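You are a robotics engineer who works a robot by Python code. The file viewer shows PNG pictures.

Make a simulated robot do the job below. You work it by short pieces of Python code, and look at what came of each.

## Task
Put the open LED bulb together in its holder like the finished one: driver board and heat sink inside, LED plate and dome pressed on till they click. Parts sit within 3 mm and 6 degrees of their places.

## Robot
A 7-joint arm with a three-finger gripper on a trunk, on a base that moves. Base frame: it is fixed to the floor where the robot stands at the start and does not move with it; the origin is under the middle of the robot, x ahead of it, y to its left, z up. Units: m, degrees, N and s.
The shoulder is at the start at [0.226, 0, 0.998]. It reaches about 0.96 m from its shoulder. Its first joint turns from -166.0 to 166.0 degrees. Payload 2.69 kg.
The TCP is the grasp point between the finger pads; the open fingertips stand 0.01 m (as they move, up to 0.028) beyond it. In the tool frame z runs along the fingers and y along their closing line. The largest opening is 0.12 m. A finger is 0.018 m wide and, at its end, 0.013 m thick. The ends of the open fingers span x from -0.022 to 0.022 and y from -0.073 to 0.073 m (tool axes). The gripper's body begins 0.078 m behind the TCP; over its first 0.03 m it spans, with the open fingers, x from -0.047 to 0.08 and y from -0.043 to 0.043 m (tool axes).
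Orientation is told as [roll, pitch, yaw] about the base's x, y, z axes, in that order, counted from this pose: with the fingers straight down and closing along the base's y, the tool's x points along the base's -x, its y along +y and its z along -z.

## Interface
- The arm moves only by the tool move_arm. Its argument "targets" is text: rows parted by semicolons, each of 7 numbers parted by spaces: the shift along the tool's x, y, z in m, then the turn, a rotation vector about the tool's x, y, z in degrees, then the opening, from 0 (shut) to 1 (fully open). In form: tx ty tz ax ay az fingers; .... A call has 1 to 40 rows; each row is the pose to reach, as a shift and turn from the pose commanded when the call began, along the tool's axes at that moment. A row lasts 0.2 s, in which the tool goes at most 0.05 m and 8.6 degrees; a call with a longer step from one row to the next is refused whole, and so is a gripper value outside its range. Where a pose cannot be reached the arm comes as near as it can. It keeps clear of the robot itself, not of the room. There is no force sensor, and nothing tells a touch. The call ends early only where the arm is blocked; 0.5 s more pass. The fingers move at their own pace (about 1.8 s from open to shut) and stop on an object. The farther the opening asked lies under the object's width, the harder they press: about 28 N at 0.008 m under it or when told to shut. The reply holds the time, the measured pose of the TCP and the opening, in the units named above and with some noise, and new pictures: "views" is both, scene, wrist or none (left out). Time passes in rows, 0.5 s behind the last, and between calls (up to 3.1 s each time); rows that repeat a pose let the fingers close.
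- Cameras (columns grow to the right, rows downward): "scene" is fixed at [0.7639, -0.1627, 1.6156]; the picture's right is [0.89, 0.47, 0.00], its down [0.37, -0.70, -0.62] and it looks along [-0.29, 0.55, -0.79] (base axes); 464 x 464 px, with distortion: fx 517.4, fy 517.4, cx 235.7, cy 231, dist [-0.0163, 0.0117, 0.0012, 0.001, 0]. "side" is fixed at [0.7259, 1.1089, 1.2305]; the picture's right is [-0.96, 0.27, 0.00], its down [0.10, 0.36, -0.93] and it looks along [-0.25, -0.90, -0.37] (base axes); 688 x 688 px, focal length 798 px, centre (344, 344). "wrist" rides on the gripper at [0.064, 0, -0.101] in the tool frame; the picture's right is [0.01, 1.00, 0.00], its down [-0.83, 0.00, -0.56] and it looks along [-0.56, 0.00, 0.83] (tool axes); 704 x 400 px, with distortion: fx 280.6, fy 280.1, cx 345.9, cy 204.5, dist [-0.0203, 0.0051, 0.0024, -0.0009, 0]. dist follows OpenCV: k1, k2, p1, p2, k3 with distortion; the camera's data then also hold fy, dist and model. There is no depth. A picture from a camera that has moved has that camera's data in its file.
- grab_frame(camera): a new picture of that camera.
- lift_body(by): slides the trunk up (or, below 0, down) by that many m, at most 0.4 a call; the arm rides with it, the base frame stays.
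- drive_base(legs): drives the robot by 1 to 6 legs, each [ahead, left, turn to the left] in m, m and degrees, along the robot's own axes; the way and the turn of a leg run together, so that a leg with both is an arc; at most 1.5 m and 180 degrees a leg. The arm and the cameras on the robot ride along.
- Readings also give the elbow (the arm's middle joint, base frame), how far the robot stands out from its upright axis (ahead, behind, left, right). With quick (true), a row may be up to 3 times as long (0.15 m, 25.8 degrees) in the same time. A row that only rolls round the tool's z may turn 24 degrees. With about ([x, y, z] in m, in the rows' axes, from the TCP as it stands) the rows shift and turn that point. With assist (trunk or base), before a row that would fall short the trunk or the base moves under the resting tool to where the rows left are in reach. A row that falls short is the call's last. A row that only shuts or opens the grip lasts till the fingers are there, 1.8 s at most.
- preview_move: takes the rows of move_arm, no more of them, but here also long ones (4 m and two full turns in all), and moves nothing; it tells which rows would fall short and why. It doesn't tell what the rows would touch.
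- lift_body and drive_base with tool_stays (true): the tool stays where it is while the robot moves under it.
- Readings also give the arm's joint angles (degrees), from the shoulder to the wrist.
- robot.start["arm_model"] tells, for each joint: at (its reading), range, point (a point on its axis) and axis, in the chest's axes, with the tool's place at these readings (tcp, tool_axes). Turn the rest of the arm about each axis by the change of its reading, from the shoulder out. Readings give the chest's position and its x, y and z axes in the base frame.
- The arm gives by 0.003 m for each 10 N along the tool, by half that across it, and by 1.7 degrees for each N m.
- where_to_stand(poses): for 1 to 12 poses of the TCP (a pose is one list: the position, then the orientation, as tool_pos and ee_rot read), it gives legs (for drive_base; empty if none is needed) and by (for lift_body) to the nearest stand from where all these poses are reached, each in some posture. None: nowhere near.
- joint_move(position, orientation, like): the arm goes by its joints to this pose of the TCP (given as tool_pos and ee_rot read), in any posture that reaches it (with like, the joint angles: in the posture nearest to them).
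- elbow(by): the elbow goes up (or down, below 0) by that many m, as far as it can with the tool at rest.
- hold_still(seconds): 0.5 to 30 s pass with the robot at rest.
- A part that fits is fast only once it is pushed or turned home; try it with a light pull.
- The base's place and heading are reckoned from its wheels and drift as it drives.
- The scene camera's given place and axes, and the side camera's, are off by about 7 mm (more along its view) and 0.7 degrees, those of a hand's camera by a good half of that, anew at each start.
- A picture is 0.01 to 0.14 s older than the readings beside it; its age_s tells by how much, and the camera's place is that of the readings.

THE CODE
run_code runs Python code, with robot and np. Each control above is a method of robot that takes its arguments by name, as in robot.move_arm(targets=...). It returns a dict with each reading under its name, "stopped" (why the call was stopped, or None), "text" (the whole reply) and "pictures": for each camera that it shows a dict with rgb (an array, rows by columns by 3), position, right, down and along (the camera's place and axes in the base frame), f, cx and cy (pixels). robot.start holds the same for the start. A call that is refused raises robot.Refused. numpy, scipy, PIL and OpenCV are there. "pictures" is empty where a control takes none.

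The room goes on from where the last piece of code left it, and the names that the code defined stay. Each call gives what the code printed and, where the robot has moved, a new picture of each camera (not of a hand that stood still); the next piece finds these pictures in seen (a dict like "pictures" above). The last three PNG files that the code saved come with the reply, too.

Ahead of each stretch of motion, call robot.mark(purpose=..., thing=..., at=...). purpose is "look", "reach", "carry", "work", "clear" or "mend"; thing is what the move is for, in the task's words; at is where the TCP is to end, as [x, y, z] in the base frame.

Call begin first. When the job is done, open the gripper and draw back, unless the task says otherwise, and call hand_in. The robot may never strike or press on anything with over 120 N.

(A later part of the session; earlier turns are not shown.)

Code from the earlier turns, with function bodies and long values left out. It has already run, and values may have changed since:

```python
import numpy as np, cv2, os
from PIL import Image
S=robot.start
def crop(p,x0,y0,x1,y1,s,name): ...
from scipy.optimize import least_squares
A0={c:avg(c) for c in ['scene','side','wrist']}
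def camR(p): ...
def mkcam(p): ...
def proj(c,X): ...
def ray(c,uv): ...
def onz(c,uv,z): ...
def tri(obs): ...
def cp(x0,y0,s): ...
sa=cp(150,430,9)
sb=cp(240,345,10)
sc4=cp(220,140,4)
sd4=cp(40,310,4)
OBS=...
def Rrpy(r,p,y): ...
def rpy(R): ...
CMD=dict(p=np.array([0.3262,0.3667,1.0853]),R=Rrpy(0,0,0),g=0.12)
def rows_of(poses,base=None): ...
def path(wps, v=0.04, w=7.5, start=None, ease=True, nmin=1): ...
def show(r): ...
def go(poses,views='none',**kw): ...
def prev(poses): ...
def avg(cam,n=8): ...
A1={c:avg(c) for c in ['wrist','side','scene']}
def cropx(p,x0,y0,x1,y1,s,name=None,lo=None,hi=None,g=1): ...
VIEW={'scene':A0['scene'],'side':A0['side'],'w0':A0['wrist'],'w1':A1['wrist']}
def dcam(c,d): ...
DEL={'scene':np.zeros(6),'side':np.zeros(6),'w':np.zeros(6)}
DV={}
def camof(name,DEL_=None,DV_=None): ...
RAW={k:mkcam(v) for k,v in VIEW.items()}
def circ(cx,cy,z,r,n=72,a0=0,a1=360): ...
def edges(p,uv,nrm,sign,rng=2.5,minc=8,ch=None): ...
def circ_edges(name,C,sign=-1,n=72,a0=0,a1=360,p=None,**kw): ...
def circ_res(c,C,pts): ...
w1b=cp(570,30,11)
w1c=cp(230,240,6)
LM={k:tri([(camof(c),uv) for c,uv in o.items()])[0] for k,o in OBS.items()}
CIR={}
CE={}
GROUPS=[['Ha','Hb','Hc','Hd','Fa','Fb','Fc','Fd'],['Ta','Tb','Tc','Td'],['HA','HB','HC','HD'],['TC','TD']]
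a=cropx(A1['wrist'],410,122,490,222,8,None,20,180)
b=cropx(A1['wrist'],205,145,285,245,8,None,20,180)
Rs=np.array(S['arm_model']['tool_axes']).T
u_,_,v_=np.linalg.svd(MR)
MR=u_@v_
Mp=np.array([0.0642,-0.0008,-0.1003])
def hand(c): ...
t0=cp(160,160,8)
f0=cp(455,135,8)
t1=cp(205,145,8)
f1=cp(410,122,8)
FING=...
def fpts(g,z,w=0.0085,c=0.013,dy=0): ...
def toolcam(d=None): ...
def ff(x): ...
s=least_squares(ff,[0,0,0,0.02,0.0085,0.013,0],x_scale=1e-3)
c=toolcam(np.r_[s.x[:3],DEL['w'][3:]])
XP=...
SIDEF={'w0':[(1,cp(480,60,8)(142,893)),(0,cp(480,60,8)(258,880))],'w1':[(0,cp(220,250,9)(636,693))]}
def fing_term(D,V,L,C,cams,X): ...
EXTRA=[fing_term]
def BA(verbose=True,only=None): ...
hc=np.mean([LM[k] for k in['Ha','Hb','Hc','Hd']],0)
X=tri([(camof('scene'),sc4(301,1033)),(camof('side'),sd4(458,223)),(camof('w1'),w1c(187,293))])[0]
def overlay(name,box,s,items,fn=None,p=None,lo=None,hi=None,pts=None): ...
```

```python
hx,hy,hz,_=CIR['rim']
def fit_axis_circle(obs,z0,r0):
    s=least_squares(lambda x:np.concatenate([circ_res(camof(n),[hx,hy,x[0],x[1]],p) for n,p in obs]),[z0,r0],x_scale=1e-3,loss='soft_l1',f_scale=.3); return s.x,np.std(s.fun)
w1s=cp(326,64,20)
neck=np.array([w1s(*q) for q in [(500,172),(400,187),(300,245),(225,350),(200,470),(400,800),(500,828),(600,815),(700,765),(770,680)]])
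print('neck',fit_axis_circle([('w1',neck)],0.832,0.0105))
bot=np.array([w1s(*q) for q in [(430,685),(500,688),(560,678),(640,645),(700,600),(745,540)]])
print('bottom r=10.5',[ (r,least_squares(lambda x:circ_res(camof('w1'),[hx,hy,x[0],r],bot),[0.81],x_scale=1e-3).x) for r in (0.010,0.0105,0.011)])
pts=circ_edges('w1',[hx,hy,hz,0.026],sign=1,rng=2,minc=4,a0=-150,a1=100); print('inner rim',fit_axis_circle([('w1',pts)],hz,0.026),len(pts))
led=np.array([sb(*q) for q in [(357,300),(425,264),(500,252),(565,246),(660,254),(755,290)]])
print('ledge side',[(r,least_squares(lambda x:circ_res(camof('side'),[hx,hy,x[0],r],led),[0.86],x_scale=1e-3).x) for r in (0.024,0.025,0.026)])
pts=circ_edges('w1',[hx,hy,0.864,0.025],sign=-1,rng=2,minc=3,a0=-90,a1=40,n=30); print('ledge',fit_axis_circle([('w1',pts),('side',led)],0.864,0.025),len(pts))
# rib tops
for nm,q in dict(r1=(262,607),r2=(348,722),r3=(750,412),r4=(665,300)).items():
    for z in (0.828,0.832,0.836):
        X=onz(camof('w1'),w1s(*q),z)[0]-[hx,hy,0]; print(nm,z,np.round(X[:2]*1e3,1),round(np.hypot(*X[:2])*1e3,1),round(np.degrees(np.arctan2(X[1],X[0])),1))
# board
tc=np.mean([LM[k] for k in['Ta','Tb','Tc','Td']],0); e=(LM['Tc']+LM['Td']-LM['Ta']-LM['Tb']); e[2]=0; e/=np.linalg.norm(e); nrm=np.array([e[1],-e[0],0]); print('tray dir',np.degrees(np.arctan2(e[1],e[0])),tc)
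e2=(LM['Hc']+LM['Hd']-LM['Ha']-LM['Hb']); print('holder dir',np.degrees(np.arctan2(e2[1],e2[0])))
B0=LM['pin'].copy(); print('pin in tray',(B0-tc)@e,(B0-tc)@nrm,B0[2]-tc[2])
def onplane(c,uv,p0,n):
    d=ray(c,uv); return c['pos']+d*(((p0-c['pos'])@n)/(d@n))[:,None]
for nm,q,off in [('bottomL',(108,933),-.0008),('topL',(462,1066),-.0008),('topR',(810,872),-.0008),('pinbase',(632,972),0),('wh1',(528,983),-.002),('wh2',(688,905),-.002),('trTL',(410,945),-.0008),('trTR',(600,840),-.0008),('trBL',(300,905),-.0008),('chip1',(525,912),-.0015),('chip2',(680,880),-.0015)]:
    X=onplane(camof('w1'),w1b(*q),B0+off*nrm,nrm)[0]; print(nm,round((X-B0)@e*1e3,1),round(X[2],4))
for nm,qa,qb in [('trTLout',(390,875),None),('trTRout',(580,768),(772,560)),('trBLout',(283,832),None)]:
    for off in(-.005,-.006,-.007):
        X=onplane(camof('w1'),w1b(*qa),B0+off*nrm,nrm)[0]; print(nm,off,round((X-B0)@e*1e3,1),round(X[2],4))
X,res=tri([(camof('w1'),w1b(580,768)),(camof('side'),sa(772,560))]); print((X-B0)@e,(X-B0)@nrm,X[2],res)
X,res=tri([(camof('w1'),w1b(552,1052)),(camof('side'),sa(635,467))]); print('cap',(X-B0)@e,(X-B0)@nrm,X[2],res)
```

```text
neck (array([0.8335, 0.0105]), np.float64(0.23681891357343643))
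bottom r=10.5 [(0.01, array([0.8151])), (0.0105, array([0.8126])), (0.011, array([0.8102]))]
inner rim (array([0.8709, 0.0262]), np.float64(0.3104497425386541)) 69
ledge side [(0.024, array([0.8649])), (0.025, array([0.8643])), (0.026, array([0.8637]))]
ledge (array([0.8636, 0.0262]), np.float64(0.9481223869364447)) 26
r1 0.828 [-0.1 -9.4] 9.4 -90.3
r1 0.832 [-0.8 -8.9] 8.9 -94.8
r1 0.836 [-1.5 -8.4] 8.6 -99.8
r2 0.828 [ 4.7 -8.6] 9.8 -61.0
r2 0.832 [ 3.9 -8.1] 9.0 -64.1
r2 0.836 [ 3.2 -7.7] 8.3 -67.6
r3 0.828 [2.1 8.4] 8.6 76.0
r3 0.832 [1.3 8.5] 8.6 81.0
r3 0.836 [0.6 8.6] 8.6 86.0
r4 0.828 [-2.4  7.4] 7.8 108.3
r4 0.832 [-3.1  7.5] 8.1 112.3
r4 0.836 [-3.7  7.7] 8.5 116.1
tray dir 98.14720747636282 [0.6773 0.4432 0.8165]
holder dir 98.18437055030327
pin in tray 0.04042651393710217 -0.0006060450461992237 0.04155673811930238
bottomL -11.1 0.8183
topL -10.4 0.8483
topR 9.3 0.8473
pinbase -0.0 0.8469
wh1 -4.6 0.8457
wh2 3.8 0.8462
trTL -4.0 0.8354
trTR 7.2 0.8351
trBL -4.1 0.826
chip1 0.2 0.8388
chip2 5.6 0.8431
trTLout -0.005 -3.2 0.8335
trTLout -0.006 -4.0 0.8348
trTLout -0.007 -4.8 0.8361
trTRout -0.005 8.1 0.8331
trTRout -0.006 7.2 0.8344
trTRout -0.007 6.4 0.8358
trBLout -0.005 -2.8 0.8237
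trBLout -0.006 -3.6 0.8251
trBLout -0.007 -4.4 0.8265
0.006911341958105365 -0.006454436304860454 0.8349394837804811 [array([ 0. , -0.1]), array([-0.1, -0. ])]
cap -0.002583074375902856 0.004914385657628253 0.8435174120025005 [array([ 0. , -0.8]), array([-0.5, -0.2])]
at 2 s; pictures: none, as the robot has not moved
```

```python
YB=98.15-180; RB=Rrpy(0,0,YB)
pg=np.r_[B0[:2],0]-0.0065*e; pg[2]=0.896
P2=path([([0.655,0.44,0.925],Rrpy(0,0,-70),0.04),(pg,RB,0.026)]); print(len(P2))
robot.mark(purpose='reach',thing='driver board',at=[float(pg[0]),float(pg[1]),0.873])
r=go(P2)
def snap(name,n=12,others=('side',)):
    A={'wrist':avg('wrist',n)}
    for o in others: A[o]=avg(o,4)
    VIEW[name]=A['wrist']; RAW[name]=mkcam(A['wrist']); p,R=hand(RAW[name]); print(name,'hand',p,rpy(R),'-cmd mm',(p-CMD['p'])*1e3)
    return A
A2=snap('w2')
cropx(A2['wrist'],256,90,436,250,7,'a.png',0,230,0.8)
cropx(A2['side'],170,400,290,530,8,'b.png',0,230,0.8)
```

```text
9
{'stopped': None, 't': 4.6, 'tool_pos': [0.6714, 0.4765, 0.8944], 'ee_rot': [0.0, -0.4, -81.7], 'finger_gap': 0.0258, 'joint angles': [-17.8, 104.2, -92.1, 57.3, -77.0, 96.1, -22.9], 'elbow': [0.5472, 0.141, 1.0845], 'chest position': [0.1265, -0.0003, 0.9992]}
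cmd [0.6719 0.4767 0.896 ] [  0.     0.   -81.85] err mm [-0.4706 -0.1851 -1.6   ]
w2 hand [0.6722 0.4762 0.896 ] [  0.033   -0.1791 -81.5952] -cmd mm [ 0.3076 -0.48    0.0016]
at 5 s; pictures: scene, wrist, side, a.png, b.png
```

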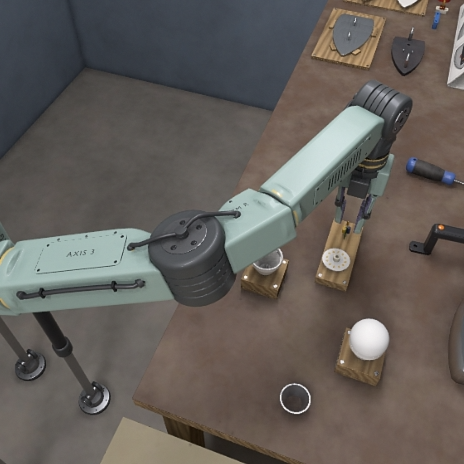

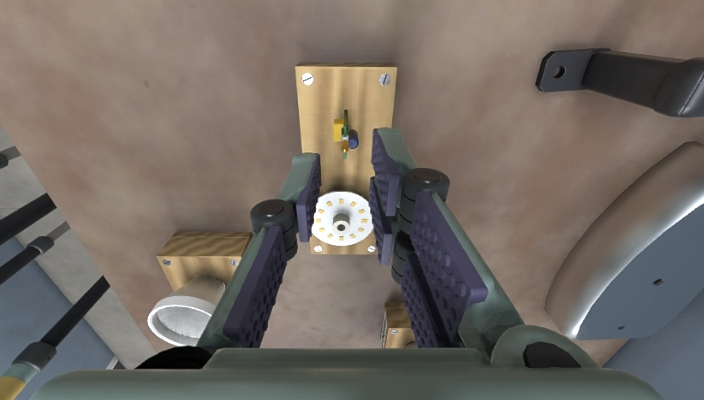

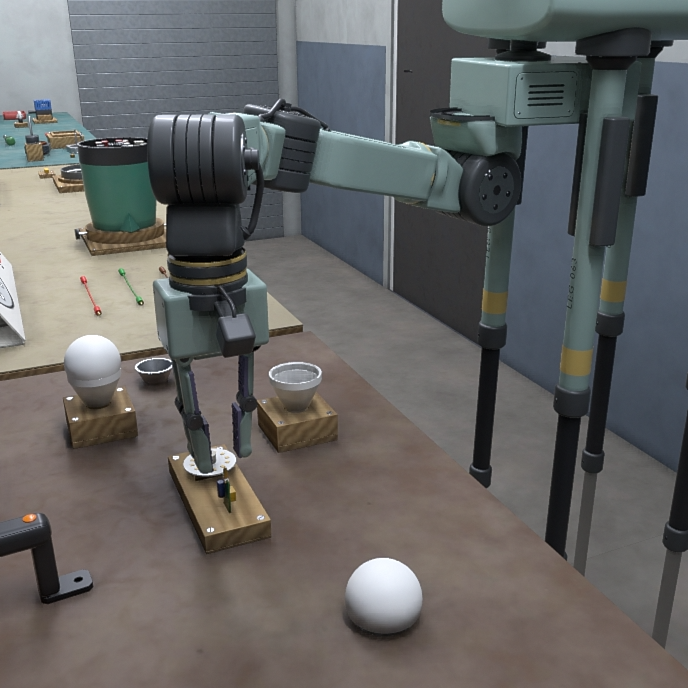

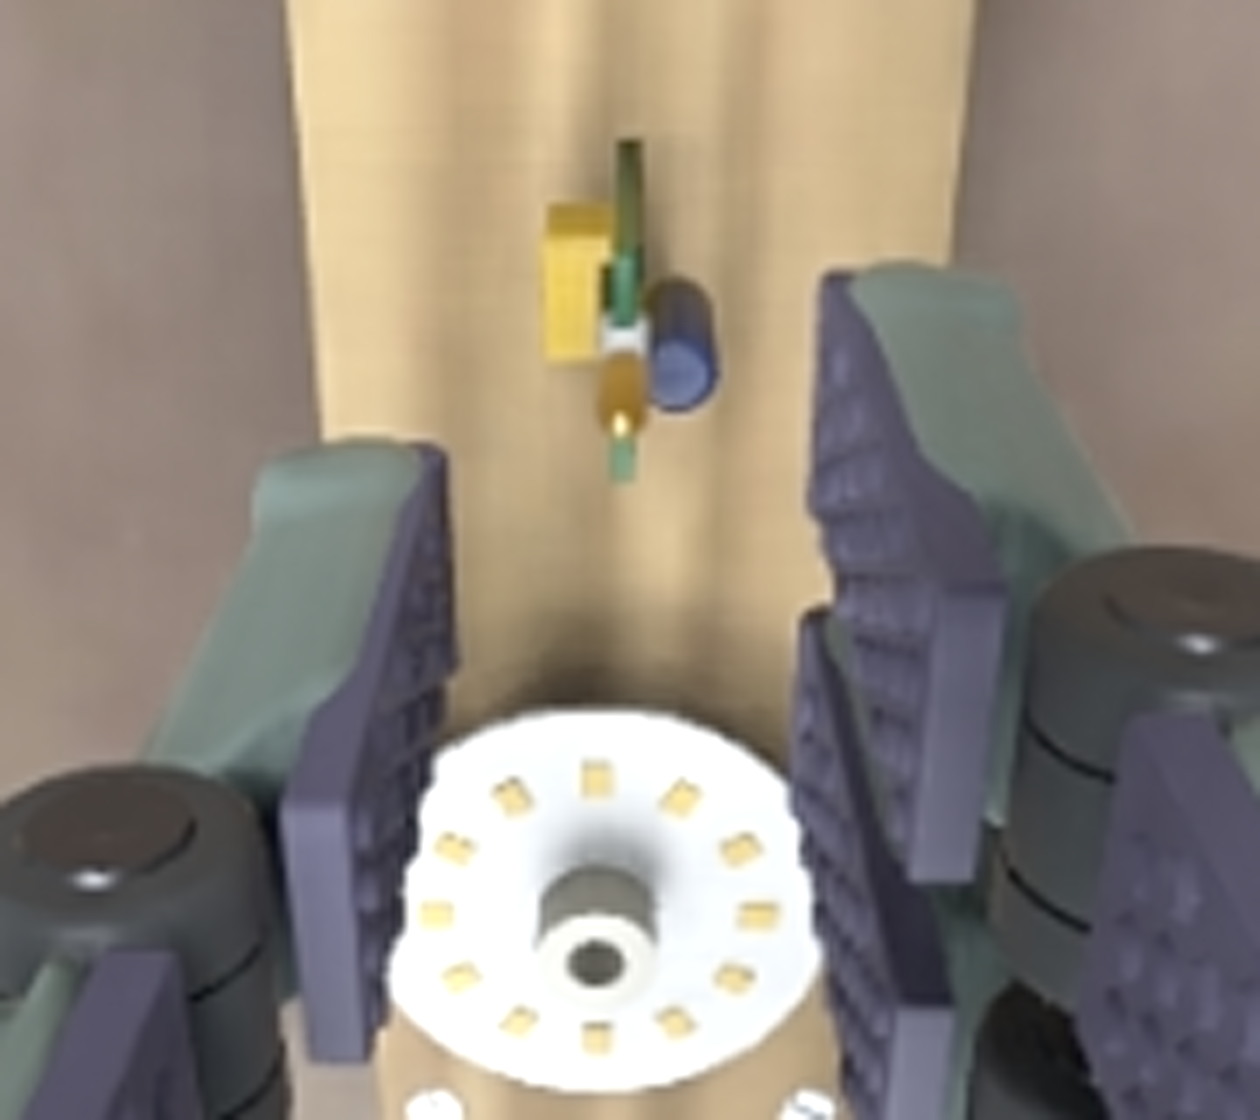

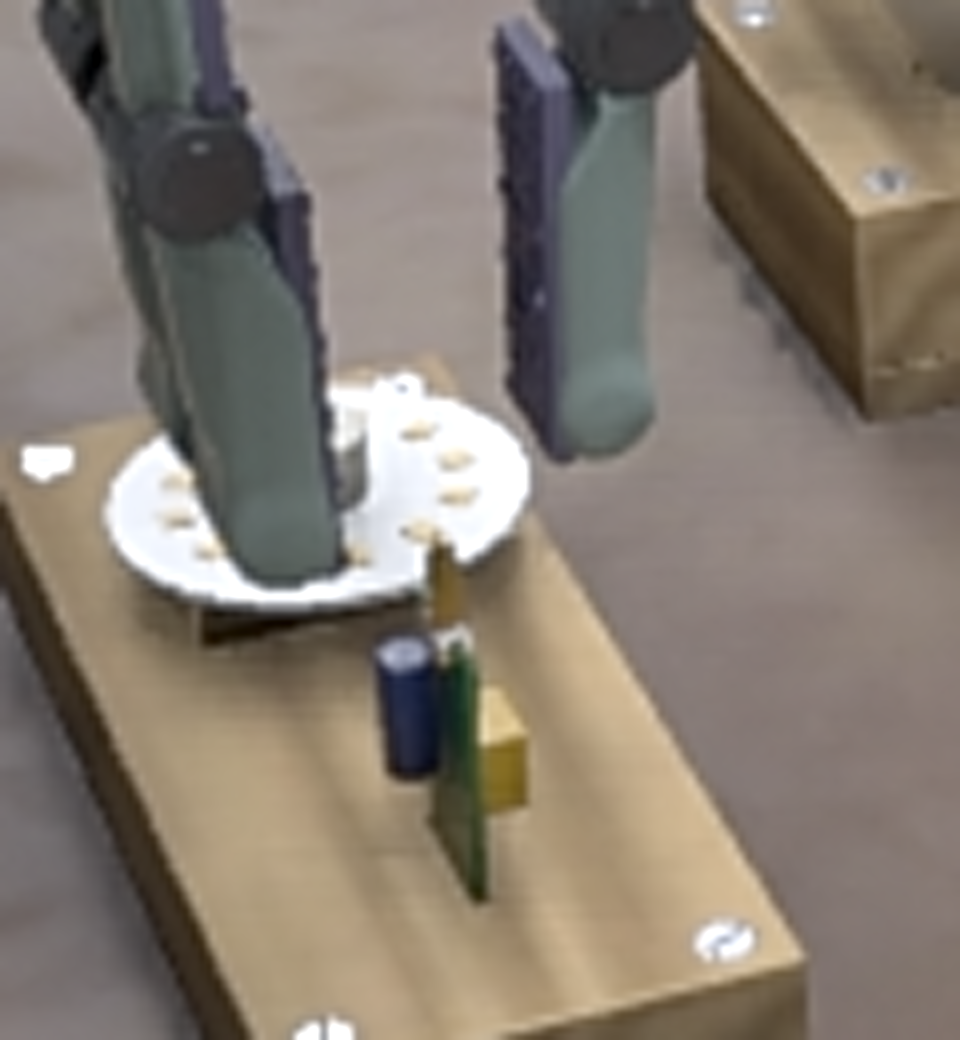

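```python
def blob(name,uv,rad=7,p=None):
    # centre of a screw head (grey/white on wood) by its low colour saturation
    im=(p or VIEW[name])['f32']; u,v=int(round(uv[0])),int(round(uv[1]))
    q=im[v-rad:v+rad+1,u-rad:u+rad+1]; sat=(q[...,0]-q[...,2])/(q.sum(2)/3+1)
    bg=np.median(np.r_[sat[0],sat[-1],sat[:,0],sat[:,-1]]); wgt=np.clip((bg-sat)/bg*1.6-0.35,0,1)
    yy,xx=np.mgrid[-rad:rad+1,-rad:rad+1]; wgt*= (xx**2+yy**2<=rad**2)
    return np.array([u+(wgt*xx).sum()/wgt.sum(),v+(wgt*yy).sum()/wgt.sum()])
c=camof('w2')
for k,rad in [('Tc',9),('Td',9),('Ta',5),('Tb',5),('Hc',5),('Hd',5)]:
    u=proj(c,LM[k])[0]; b=blob('w2',u,rad); print(k,u,b)
    if k in('Tc','Td'): OBS[k]['w2']=b
w2a=cp(256,90,7); s2=cp(170,400,8)
OBS['pin']['w2']=w2a(621,423); OBS['knob']['w2']=w2a(596,963)
FING['w2']=(0.026,[w2a(447,449),w2a(459,668),w2a(823,277),w2a(810,512),w2a(801,622),None]); XP['z_w2']=[0.027,0.027,0.005]
SIDEF['w2']=[(0,s2(555,462)),(1,s2(508,392)),(2,s2(347,567))]
CE[('plate','w2')]=np.vstack([circ_edges('w2',CIR['plate'],a0=60,a1=135,n=15,rng=2),circ_edges('w2',CIR['plate'],a0=215,a1=340,n=25,rng=2)])
cropx(A2['wrist'],140,220,400,350,5,'a.png')
cropx(A2['wrist'],286,56,406,176,9,'b.png')
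```

```text
Tc [384.5076  79.612 ] [384.1827  79.1861]
Td [308.0823  78.3674] [307.215   78.5436]
Ta [318.1691 248.17  ] [317.6611 248.3473]
Tb [371.4126 248.1896] [371.3384 248.3739]
Hc [234.5102 261.9123] [234.8139 262.6275]
Hd [167.5882 261.5229] [166.9693 261.9293]
at 5 s; pictures: a.png, b.png
```

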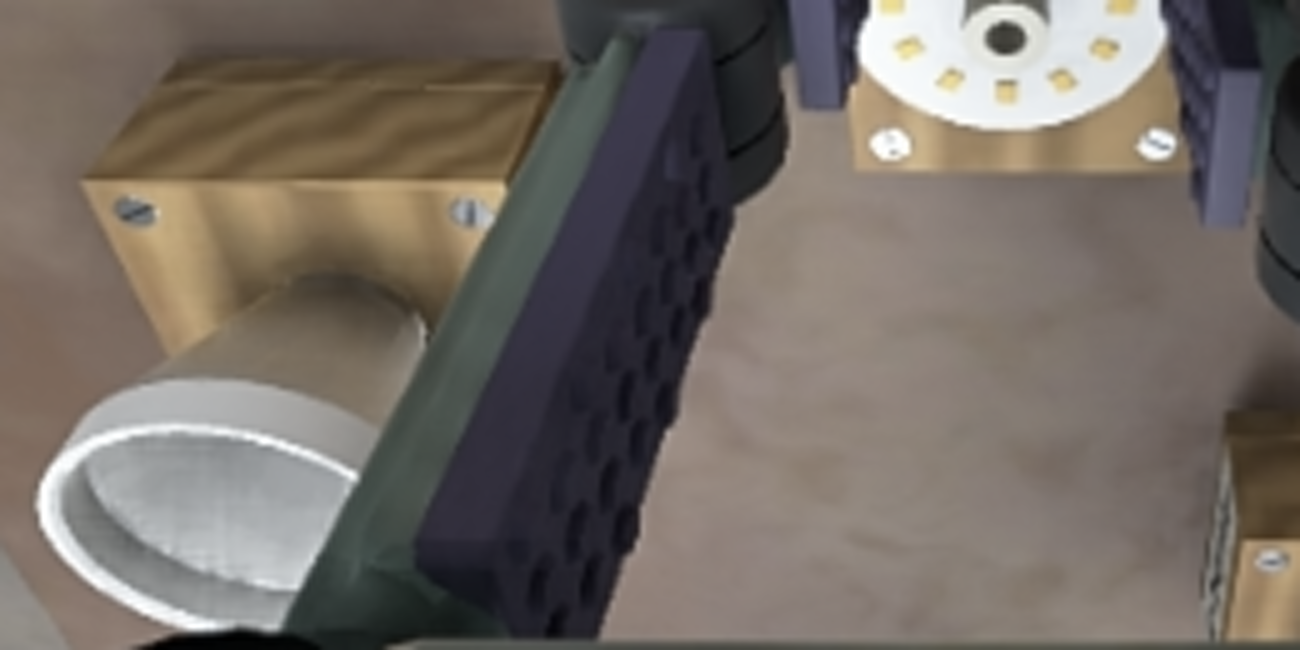

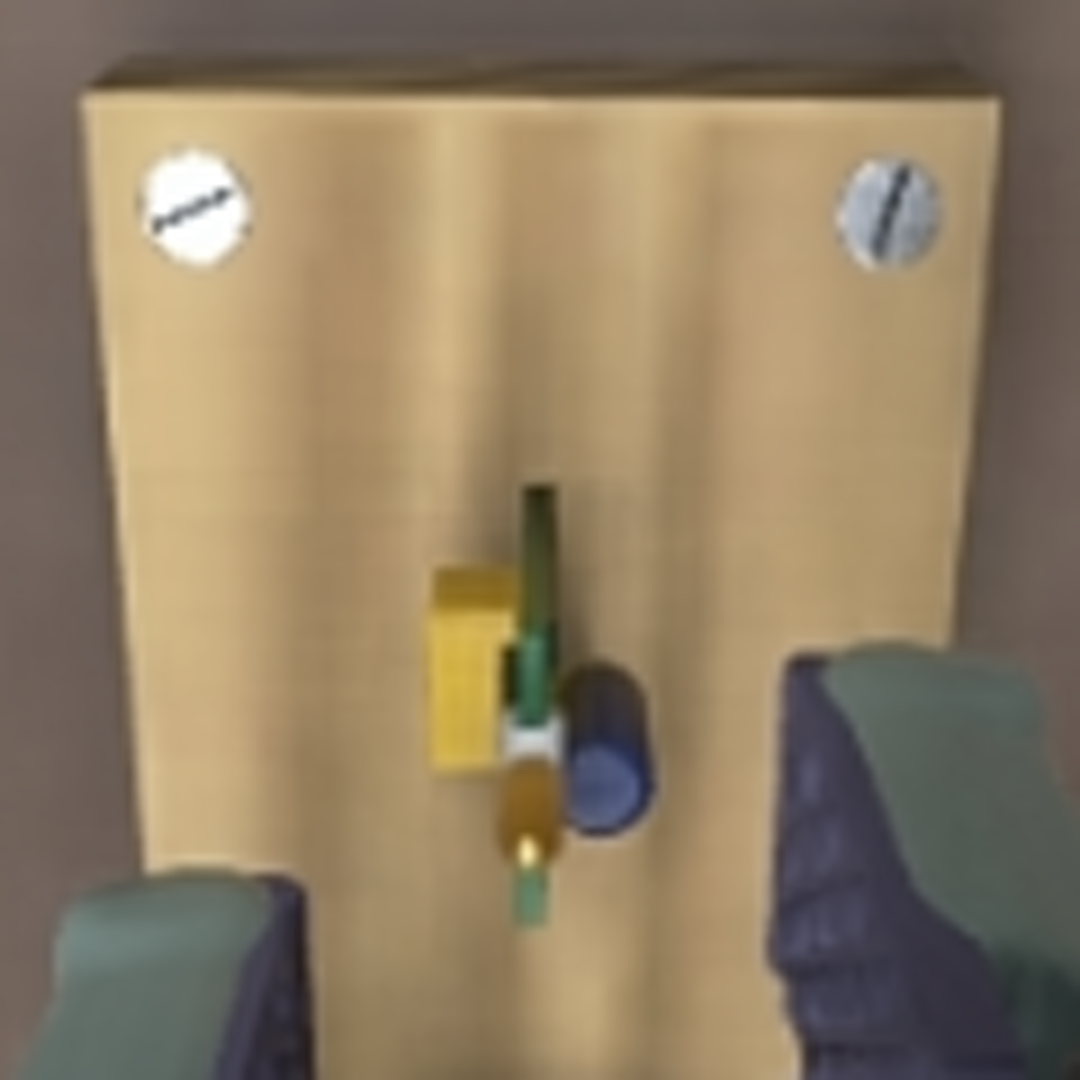

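```python
w2b=cp(140,220,5); w2c=cp(286,56,9)
OBS['Ta']['w2']=w2b(891,145); OBS['Tb']['w2']=w2b(1157,144); OBS['Hd']['w2']=w2b(137,211); OBS['Hc']['w2']=w2b(473,213); OBS['HD']['w2']=w2b(82,179); OBS['Fd']['w2']=w2b(1272,560)
OBS['TD']['w2']=w2c(81,95); OBS['TC']['w2']=w2c(1001,98)
OBS['Bt+']={'w2':w2c(537,632),'w1':w1b(817,882)}; OBS['Bt-']={'w2':w2c(529,926),'w1':w1b(466,1072)}
OBS['Bb+']={'w2':w2c(540,485),'side':s2(481,901)}
BA(True,only=['Ha','Hc','Ta','Tc','knob','pin','Bt+','Bt-','Bb+'])
p,R=hand(RAW['w2'])
for k in['pin','Bt+','Bt-','Bb+']: print(k,(LM[k]-p)@R*1e3)
```

```text
scene ({'TC': ((-0.6), (-0.1))}, 0.19)
side ({}, 0.17)
w0 ({'HD': ((-0.8), (0.4))}, 0.23)
w1 ({}, 0.15)
w2 ({}, 0.08)
('rim', 'w1') ((0.04), (0.17), 72)
('rim', 'side') ((0.03), (0.16), 30)
('rim', 'w0') ((-0.14), (0.11), 30)
('rim', 'scene') ((0.01), (0.11), 30)
('hs', 'scene') ((-0.03), (0.14), 40)
('hs', 'side') ((-0.21), (0.19), 40)
('hs', 'w1') ((0.11), (0.17), 40)
('plate', 'scene') ((0.0), (0.13), 40)
('plate', 'w0') ((-0.17), (0.21), 40)
('plate', 'side') ((-0.13), (0.4), 39)
('plate', 'w2') ((0.11), (0.16), 40)
extra0 [-0.3  1.6  1.6 -0.1 -0.3  0.1 -0.7  0.4 -1.2  0.7 -0.9  0.6  0.4 -0.7  1.   0.8 -1.3  1.3 -0.3 -1.1  0.9 -1.   0.7  0.4  0.6 -0.2  0.9 -1.2 -0.8  1.3 -0.
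  0.8 -0.5 -0.3  0.1 -1.3 -0.3  0.1  0.9 -3.5 -1.7 -0.9 -1.3 -1.5  1.2 -0.5]
scene [-1.3495  4.6614 -8.6192] [ 0.0438  0.3392 -0.6895] +- [2.6224 2.7412 1.8302] [0.1643 0.1539 0.1065]
side [-3.2509 -0.6932 -1.8947] [-0.615  -0.2147  0.4   ] +- [1.1096 1.3076 1.1837] [0.0802 0.0721 0.05  ]
w [-0.0202  0.2609 -2.3593] [0.1582 0.2898 0.0726] +- [0.3591 0.4711 0.5842] [0.0577 0.0583 0.049 ]
Ha [0.5486 0.295  0.8305] +- [0.3 0.4 0.7]
Hc [0.596  0.3586 0.8305] +- [0.3 0.3 0.7]
Ta [0.6638 0.3723 0.8177] +- [0.3 0.4 0.7]
Tc [0.6899 0.5142 0.8178] +- [0.4 0.4 0.7]
knob [0.6782 0.413  0.8362] +- [0.3 0.4 0.8]
pin [0.6704 0.483  0.8593] +- [0.3 0.4 0.7]
Bt+ [0.6694 0.4925 0.8485] +- [0.3 0.4 0.7]
Bt- [0.672  0.4734 0.8488] +- [0.3 0.4 0.7]
Bb+ [0.6698 0.4932 0.8183] +- [0.4 0.4 0.8]
rim [0.5722 0.327  0.8729 0.0288] +- [0.3 0.3 0.7 0.1]
hs [0.7182 0.1375 0.8193 0.0245] +- [0.4 0.5 0.8 0.1]
plate [0.6783 0.4128 0.8271 0.026 ] +- [0.3 0.3 0.7 0.1]
{'w': (8.87, 0.05), 'c': (13.03, 0.07), 'dy': (0.05, 0.09), 'z_w0': (10.04, 0.49), 'z_w1': (22.86, 0.53), 'ox': (-0.05, 0.32), 'oy': (-0.17, 0.28), 'oz': (0.04, 0.4), 'z_w2': (27.92, 0.55)}
pin [ 7.0989 -0.7469 36.7115]
Bt+ [16.7093 -0.3743 47.4461]
Bt- [-2.6277 -0.6245 47.2013]
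Bb+ [17.3597  0.0536 77.6342]
at 5 s; pictures: none, as the robot has not moved
```

```python
def ztip(g): return -0.02817+np.sqrt(0.0564**2-(g/2-0.01856)**2)
p,R=hand(RAW['w2'])
tgt=CMD['p']+R@np.array([0.0005,-0.0004,0]); tgt[2]=0.8748
r=go(path([(tgt,RB,0.014)],v=0.008))
A3=snap('w3')
p,R=hand(RAW['w3'])
for k in['pin','Bt+','Bt-','Bb+']: print(k,(LM[k]-p)@R*1e3)
cropx(A3['wrist'],286,96,406,216,9,'a.png',0,230,0.8)
cropx(A3['side'],180,420,280,530,9,'b.png',0,230,0.8)
```

```text
{'stopped': None, 't': 6.3, 'tool_pos': [0.6715, 0.4779, 0.8742], 'ee_rot': [-0.1, -0.1, -81.8], 'finger_gap': 0.0144, 'joint angles': [-17.3, 102.6, -92.9, 58.6, -77.8, 94.2, -22.3], 'elbow': [0.5502, 0.1404, 1.0759], 'chest position': [0.1265, -0.0003, 0.9992]}
cmd [0.6714 0.4771 0.8748] [  0.     0.   -81.85] err mm [ 0.0982  0.7787 -0.6   ]
w3 hand [0.6724 0.476  0.8731] [  0.0339  -0.1049 -81.6201] -cmd mm [ 1.0313 -1.0922 -1.6818]
pin [ 7.2204 -0.9636 13.8368]
Bt+ [16.817  -0.5954 24.5838]
Bt- [-2.5197 -0.8371 24.314 ]
Bb+ [17.4286 -0.1681 54.7727]
at 6 s; pictures: scene, wrist, side, a.png, b.png
```

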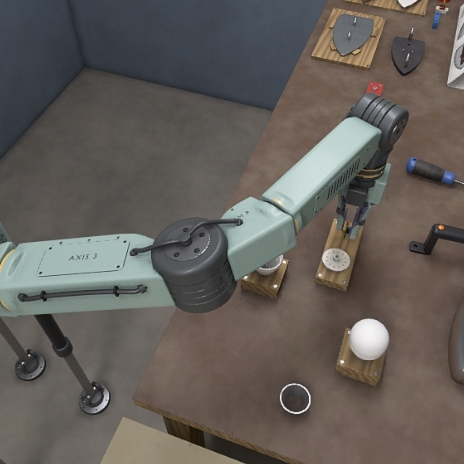

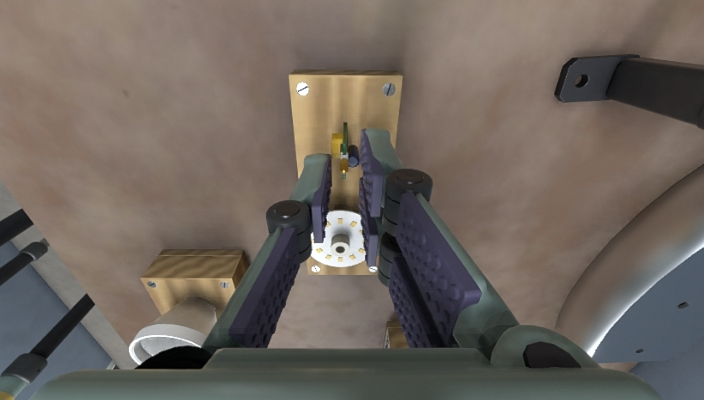

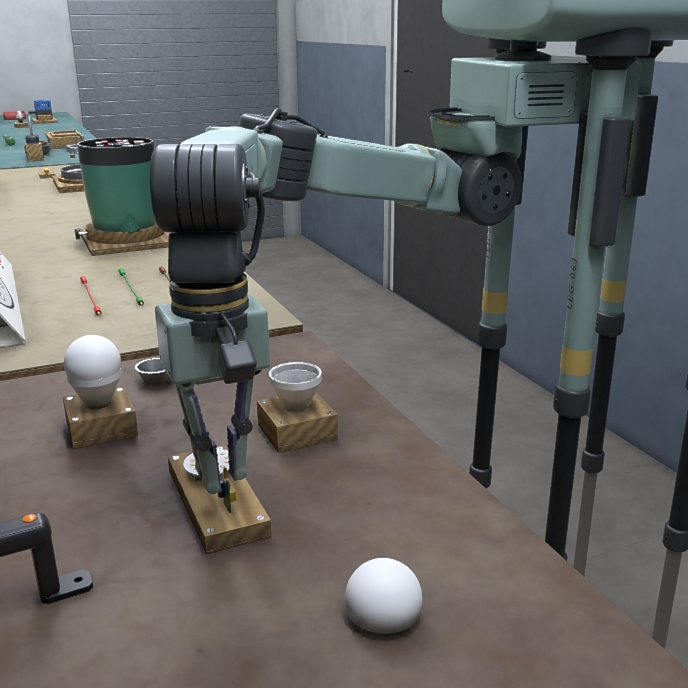

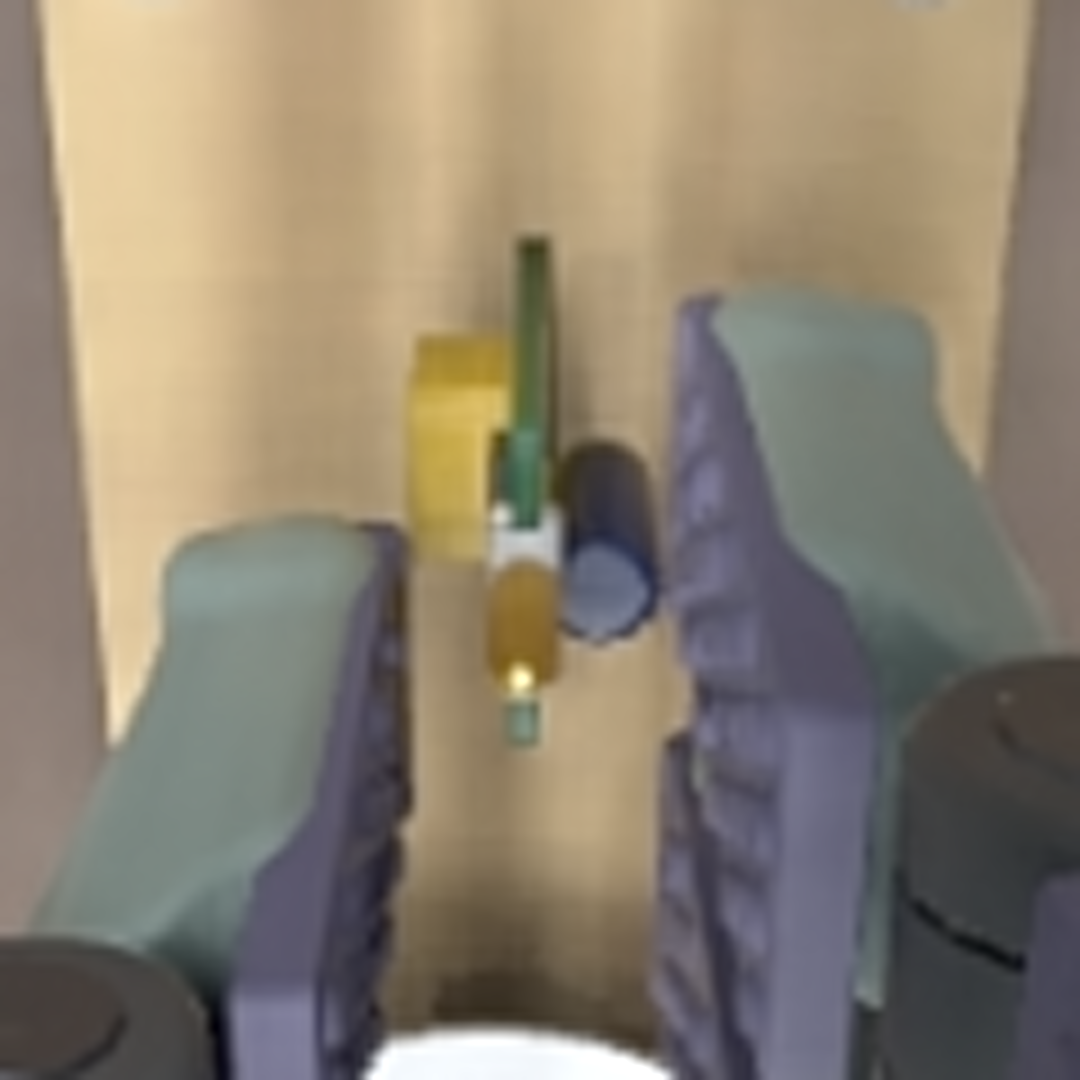

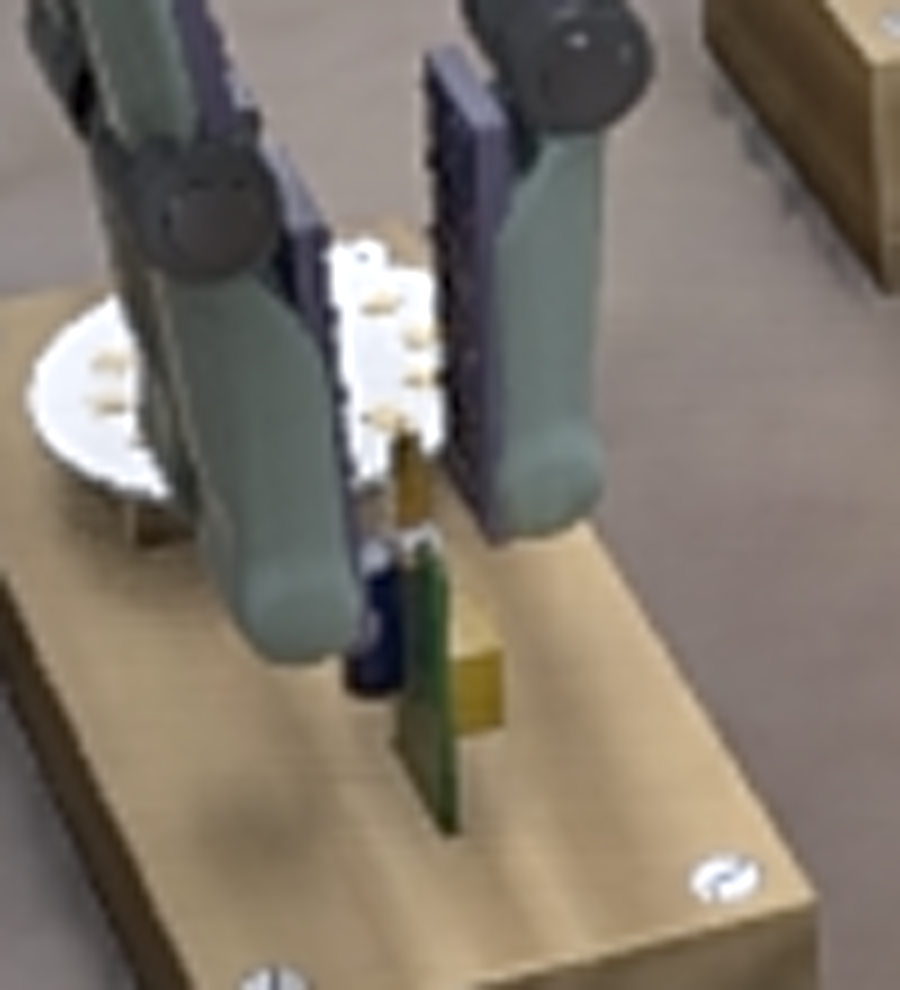

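```python
def pnp(name,keys,extra={},rad=None,verbose=True,sp=.0015,sr=.3):
    c0=dcam(RAW[name],DEL['w']); ob=dict(extra)
    c=c0
    for it in range(2):
        for k in keys:
            u=proj(c,LM[k])[0]; rr=int(round(280*0.0035/((LM[k]-c['pos'])@c['R'][:,2])+2.5)); ob[k]=blob(name,u,rr)
        ks=list(ob); X=np.array([LM[k] for k in ks]); U=np.array([ob[k] for k in ks])
        f=lambda d:np.r_[(proj(dcam(c0,d),X)-U).ravel()/.2,d[:3]/sp,d[3:]/np.radians(sr)]
        s=least_squares(f,np.zeros(6),x_scale=1e-3,loss='soft_l1',f_scale=2); c=dcam(c0,s.x)
    DV[name]=s.x
    if verbose: print('pnp',name,c0['R']@s.x[:3]*1e3,np.degrees(s.x[3:]),dict(zip(ks,np.round(proj(c,X)-U,2).tolist())))
    return c
def truehand(name):
    c=camof(name); t=toolcam(); R=c['R']@t['R'].T; return c['pos']-R@t['pos'],R
c=pnp('w3',['Tc','Td','Ta','Hd','Hc'],{'knob':cp(0,0,1)(340.2,249.7)} if False else {})
p,R=truehand('w3'); print(p,rpy(R),(p-CMD['p'])*1e3)
for k in['pin','Bt+','Bt-','Bb+']: print(k,(LM[k]-p)@R*1e3)
for k in ['w0','w1','w2']: print(k,DV[k][:3]*1e3,np.degrees(DV[k][3:]))
overlay('w3',(286,76,406,216),7,[np.array([LM[k] for k in['pin','Bt+','Bt-','Bb+','Tc','Td']]),p+fpts(0.0144,ztip(0.0144),.00887)@R.T],'a.png')
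overlay('side',(180,420,280,530),9,[np.array([LM[k] for k in['pin','Bt+','Bt-','Bb+','Tc','Td']]),p+fpts(0.0144,ztip(0.0144),.00887)@R.T],'b.png',p=A3['side'])
```

```text
pnp w3 [0.0875 0.886  0.8979] [ 0.0801 -0.0208 -0.0175] {'Tc': [0.01, 0.04], 'Td': [-0.05, -0.03], 'Ta': [0.02, 0.01], 'Hd': [-0.11, -0.05], 'Hc': [0.15, 0.03]}
[0.6725 0.477  0.8739] [  0.0064  -0.025  -81.6167] [ 1.0533 -0.0715 -0.8756]
pin [ 6.1949 -1.1272 14.6539]
Bt+ [15.7766 -0.7533 25.4141]
Bt- [-3.5598 -0.9963 25.1174]
Bb+ [16.3459 -0.3115 55.6036]
w0 [-0.0076 -0.0335 -0.0006] [ 0.0055  0.0058 -0.0062]
w1 [ 0.0986  0.0291 -0.0689] [-0.008  -0.0001  0.0306]
w2 [0.0211 0.1767 0.0209] [-0.0248  0.0061 -0.0083]
at 6 s; pictures: a.png, b.png
```

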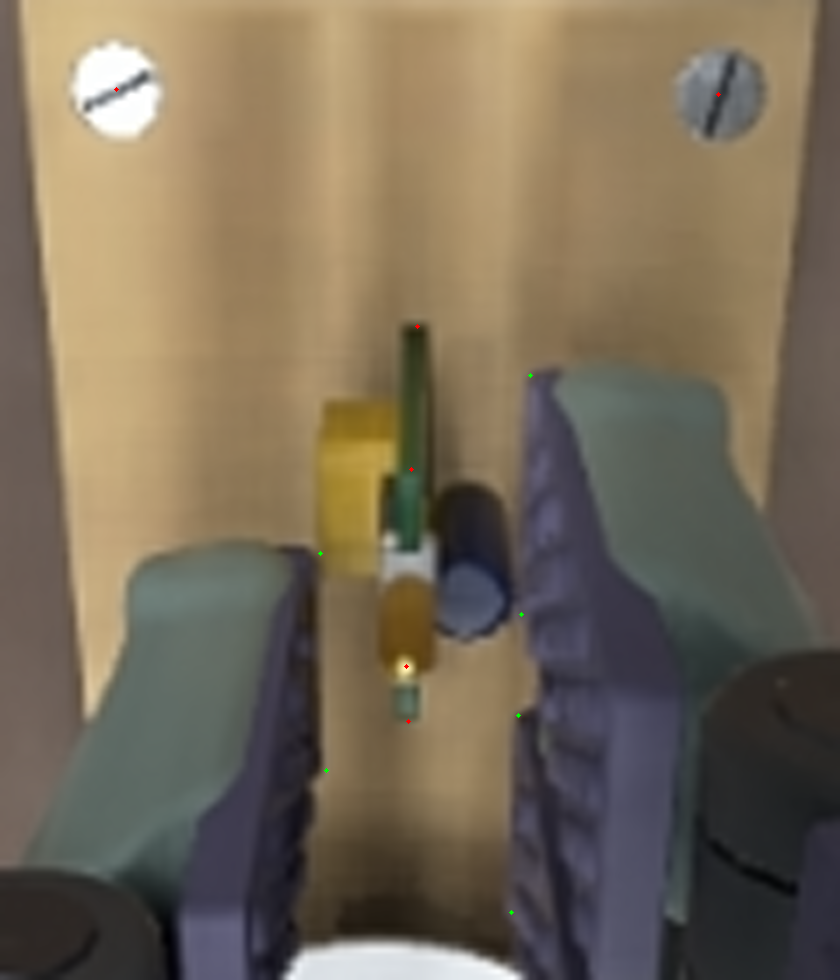

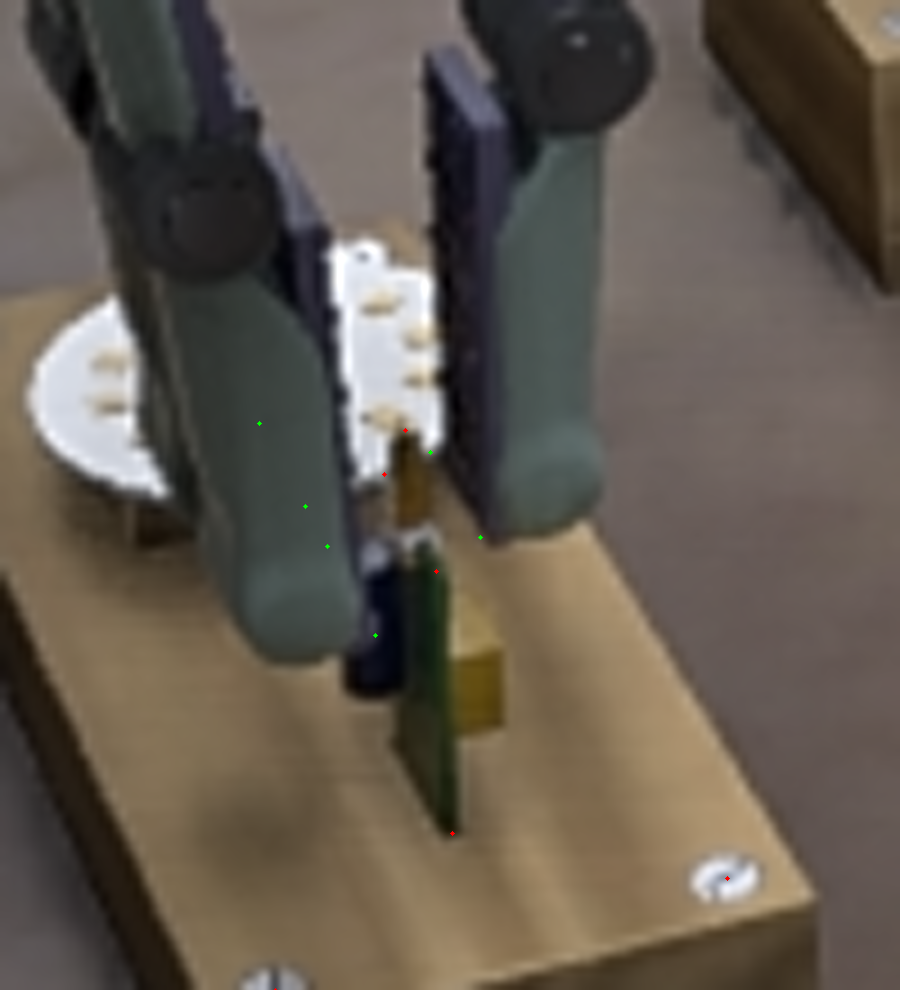

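```python
tgt=CMD['p']+R@np.array([0,-0.0008,0])
r=go([(tgt,RB,0.008),(tgt,RB,0.0)])
A4=snap('w4'); c=pnp('w4',['Tc','Td','Hd','Hc'])
p,R=truehand('w4'); print(p,rpy(R),(p-CMD['p'])*1e3)
for k in['pin','Bt+','Bt-','Bb+']: print(k,(LM[k]-p)@R*1e3)
overlay('w4',(296,96,396,196),10,[np.array([LM[k] for k in['pin','Bt+','Bt-','Bb+','Tc','Td']])],'a.png',hi=220)
overlay('side',(180,420,280,530),9,[np.array([LM[k] for k in['pin','Bt+','Bt-','Bb+','Tc','Td']])],'b.png',p=A4['side'],hi=200)
```

```text
{'stopped': None, 't': 7.0, 'tool_pos': [0.6702, 0.4766, 0.8741], 'ee_rot': [-0.1, -0.1, -81.8], 'finger_gap': 0.0041, 'joint angles': [-17.1, 102.6, -92.8, 59.0, -77.8, 94.1, -22.1], 'elbow': [0.5555, 0.1382, 1.0729], 'chest position': [0.1265, -0.0003, 0.9992]}
cmd [0.6706 0.477  0.8748] [  0.     0.   -81.85] err mm [-0.4104 -0.4046 -0.6999]
w4 hand [0.6713 0.4763 0.8743] [  0.0167  -0.0662 -81.63  ] -cmd mm [ 0.6721 -0.7146 -0.5255]
pnp w4 [ 0.3193  0.1805 -0.1157] [ 0.1041  0.0035 -0.0391] {'Tc': [0.01, 0.02], 'Td': [-0.03, -0.01], 'Hd': [-0.08, -0.01], 'Hc': [0.11, -0.01]}
[0.6716 0.4767 0.874 ] [ -0.0026   0.0377 -81.595 ] [ 0.9696 -0.3493 -0.7598]
pin [ 6.4415 -0.1991 14.7767]
Bt+ [16.0112  0.1802 25.5473]
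Bt- [-3.3247 -0.0702 25.2295]
Bb+ [16.5474  0.6269 55.7373]
at 7 s; pictures: scene, wrist, side, a.png, b.png
```

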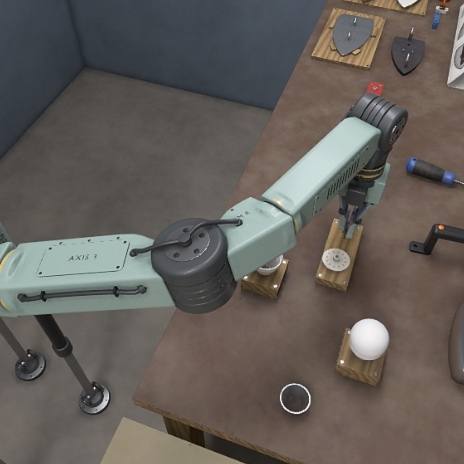

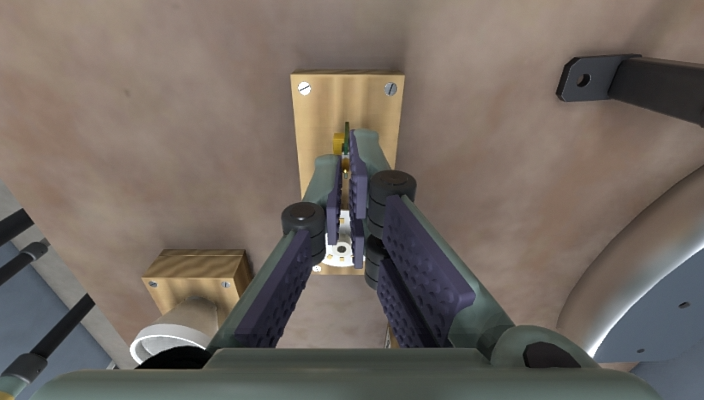

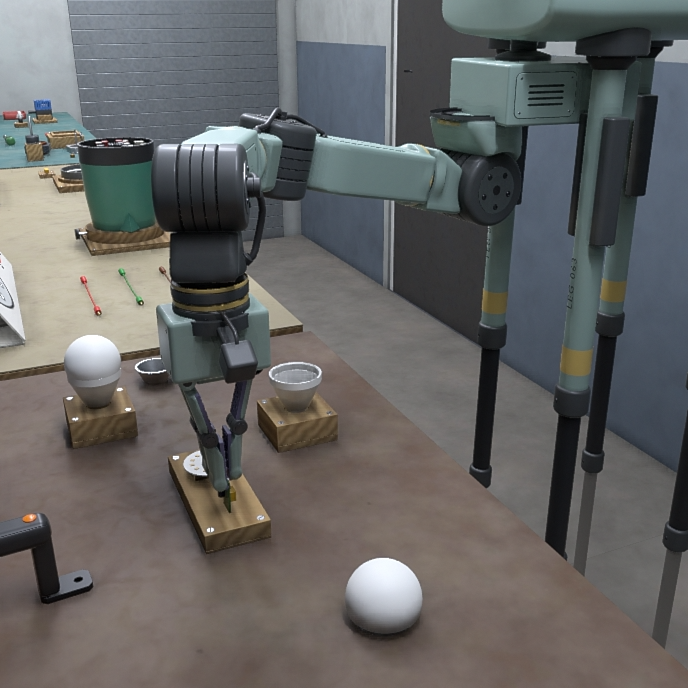

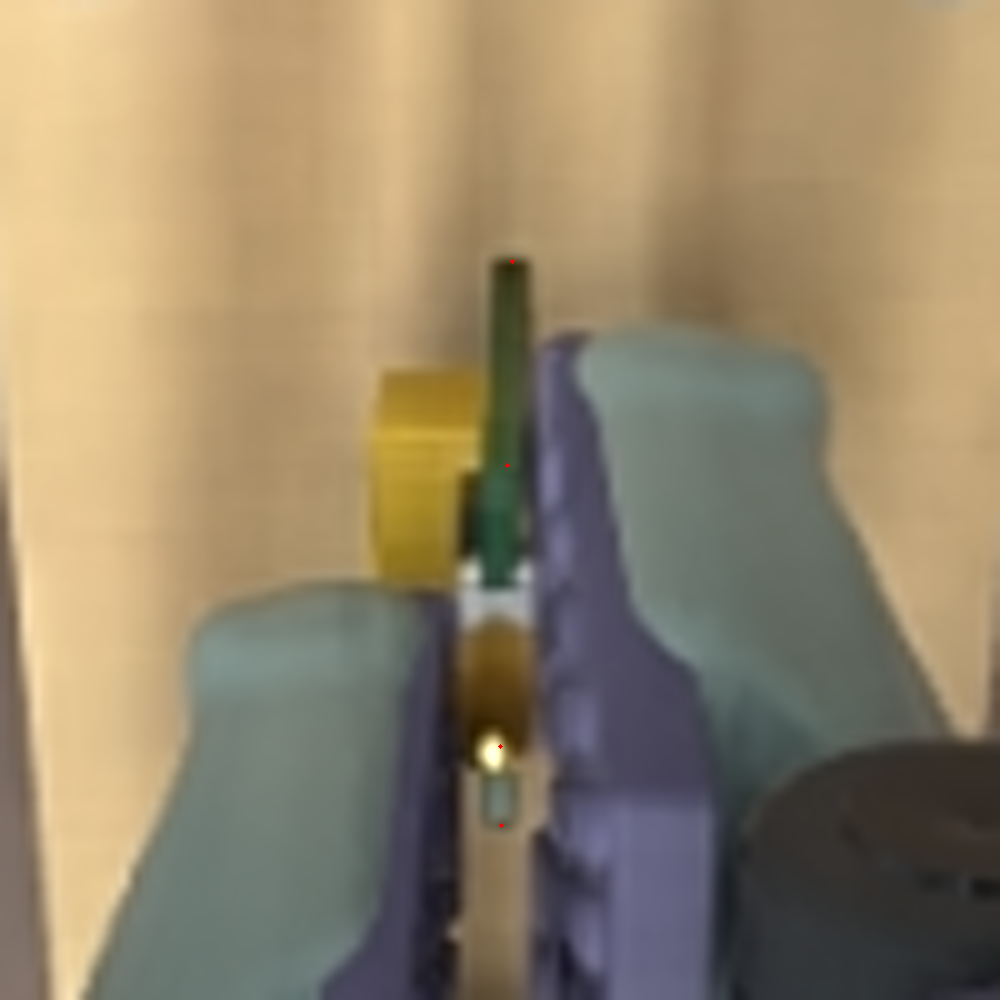

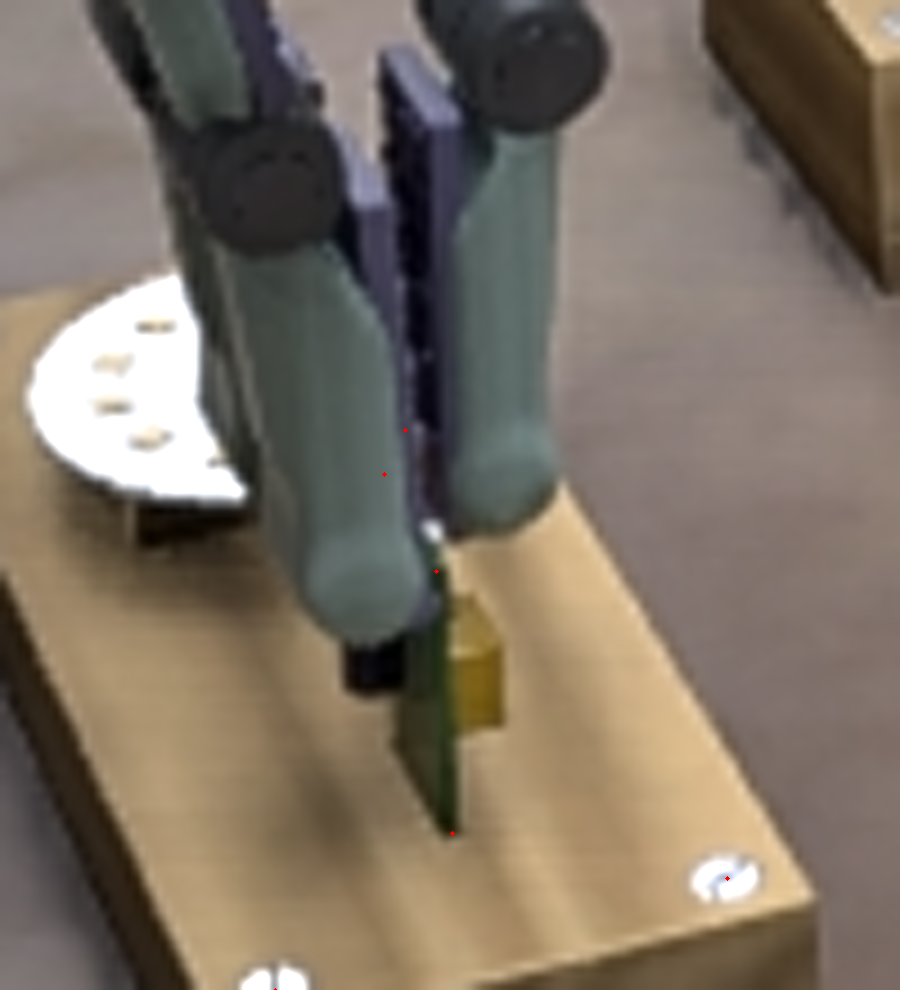

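```python
robot.mark(purpose='carry',thing='driver board',at=[0.573,0.3206,0.900])
p0=CMD['p'].copy()
r=go([(p0+[0,0,d],RB,0.0) for d in (0.003,0.009,0.017,0.027,0.036)])
A5=snap('w5'); c=pnp('w5',['Tc','Td','Hd'])
p,R=truehand('w5'); print(p,rpy(R),(p-CMD['p'])*1e3)
cropx(A5['wrist'],296,86,396,186,10,'a.png',0,220)
cropx(A5['side'],180,410,280,530,9,'b.png',0,220)
```

```text
{'stopped': None, 't': 8.4, 'tool_pos': [0.6698, 0.4784, 0.9081], 'ee_rot': [-0.2, -0.1, -81.8], 'finger_gap': 0.0041, 'joint angles': [-18.3, 105.1, -91.6, 56.0, -76.5, 97.2, -23.3], 'elbow': [0.5429, 0.1412, 1.0952], 'chest position': [0.1265, -0.0003, 0.9991]}
cmd [0.6706 0.477  0.9108] [  0.     0.   -81.85] err mm [-0.8104  1.3954 -2.6999]
w5 hand [0.6709 0.4781 0.9094] [ -0.059   -0.1077 -81.582 ] -cmd mm [ 0.3049  1.1026 -1.3798]
pnp w5 [ 0.1364 -0.3851  0.2818] [-0.0389  0.0354  0.0165] {'Tc': [0.02, 0.03], 'Td': [-0.02, -0.02], 'Hd': [0.01, 0.0]}
[0.6711 0.4777 0.9097] [ -0.0202  -0.1465 -81.5762] [ 0.5266  0.6602 -1.0532]
at 8 s; pictures: scene, wrist, side, a.png, b.png
```

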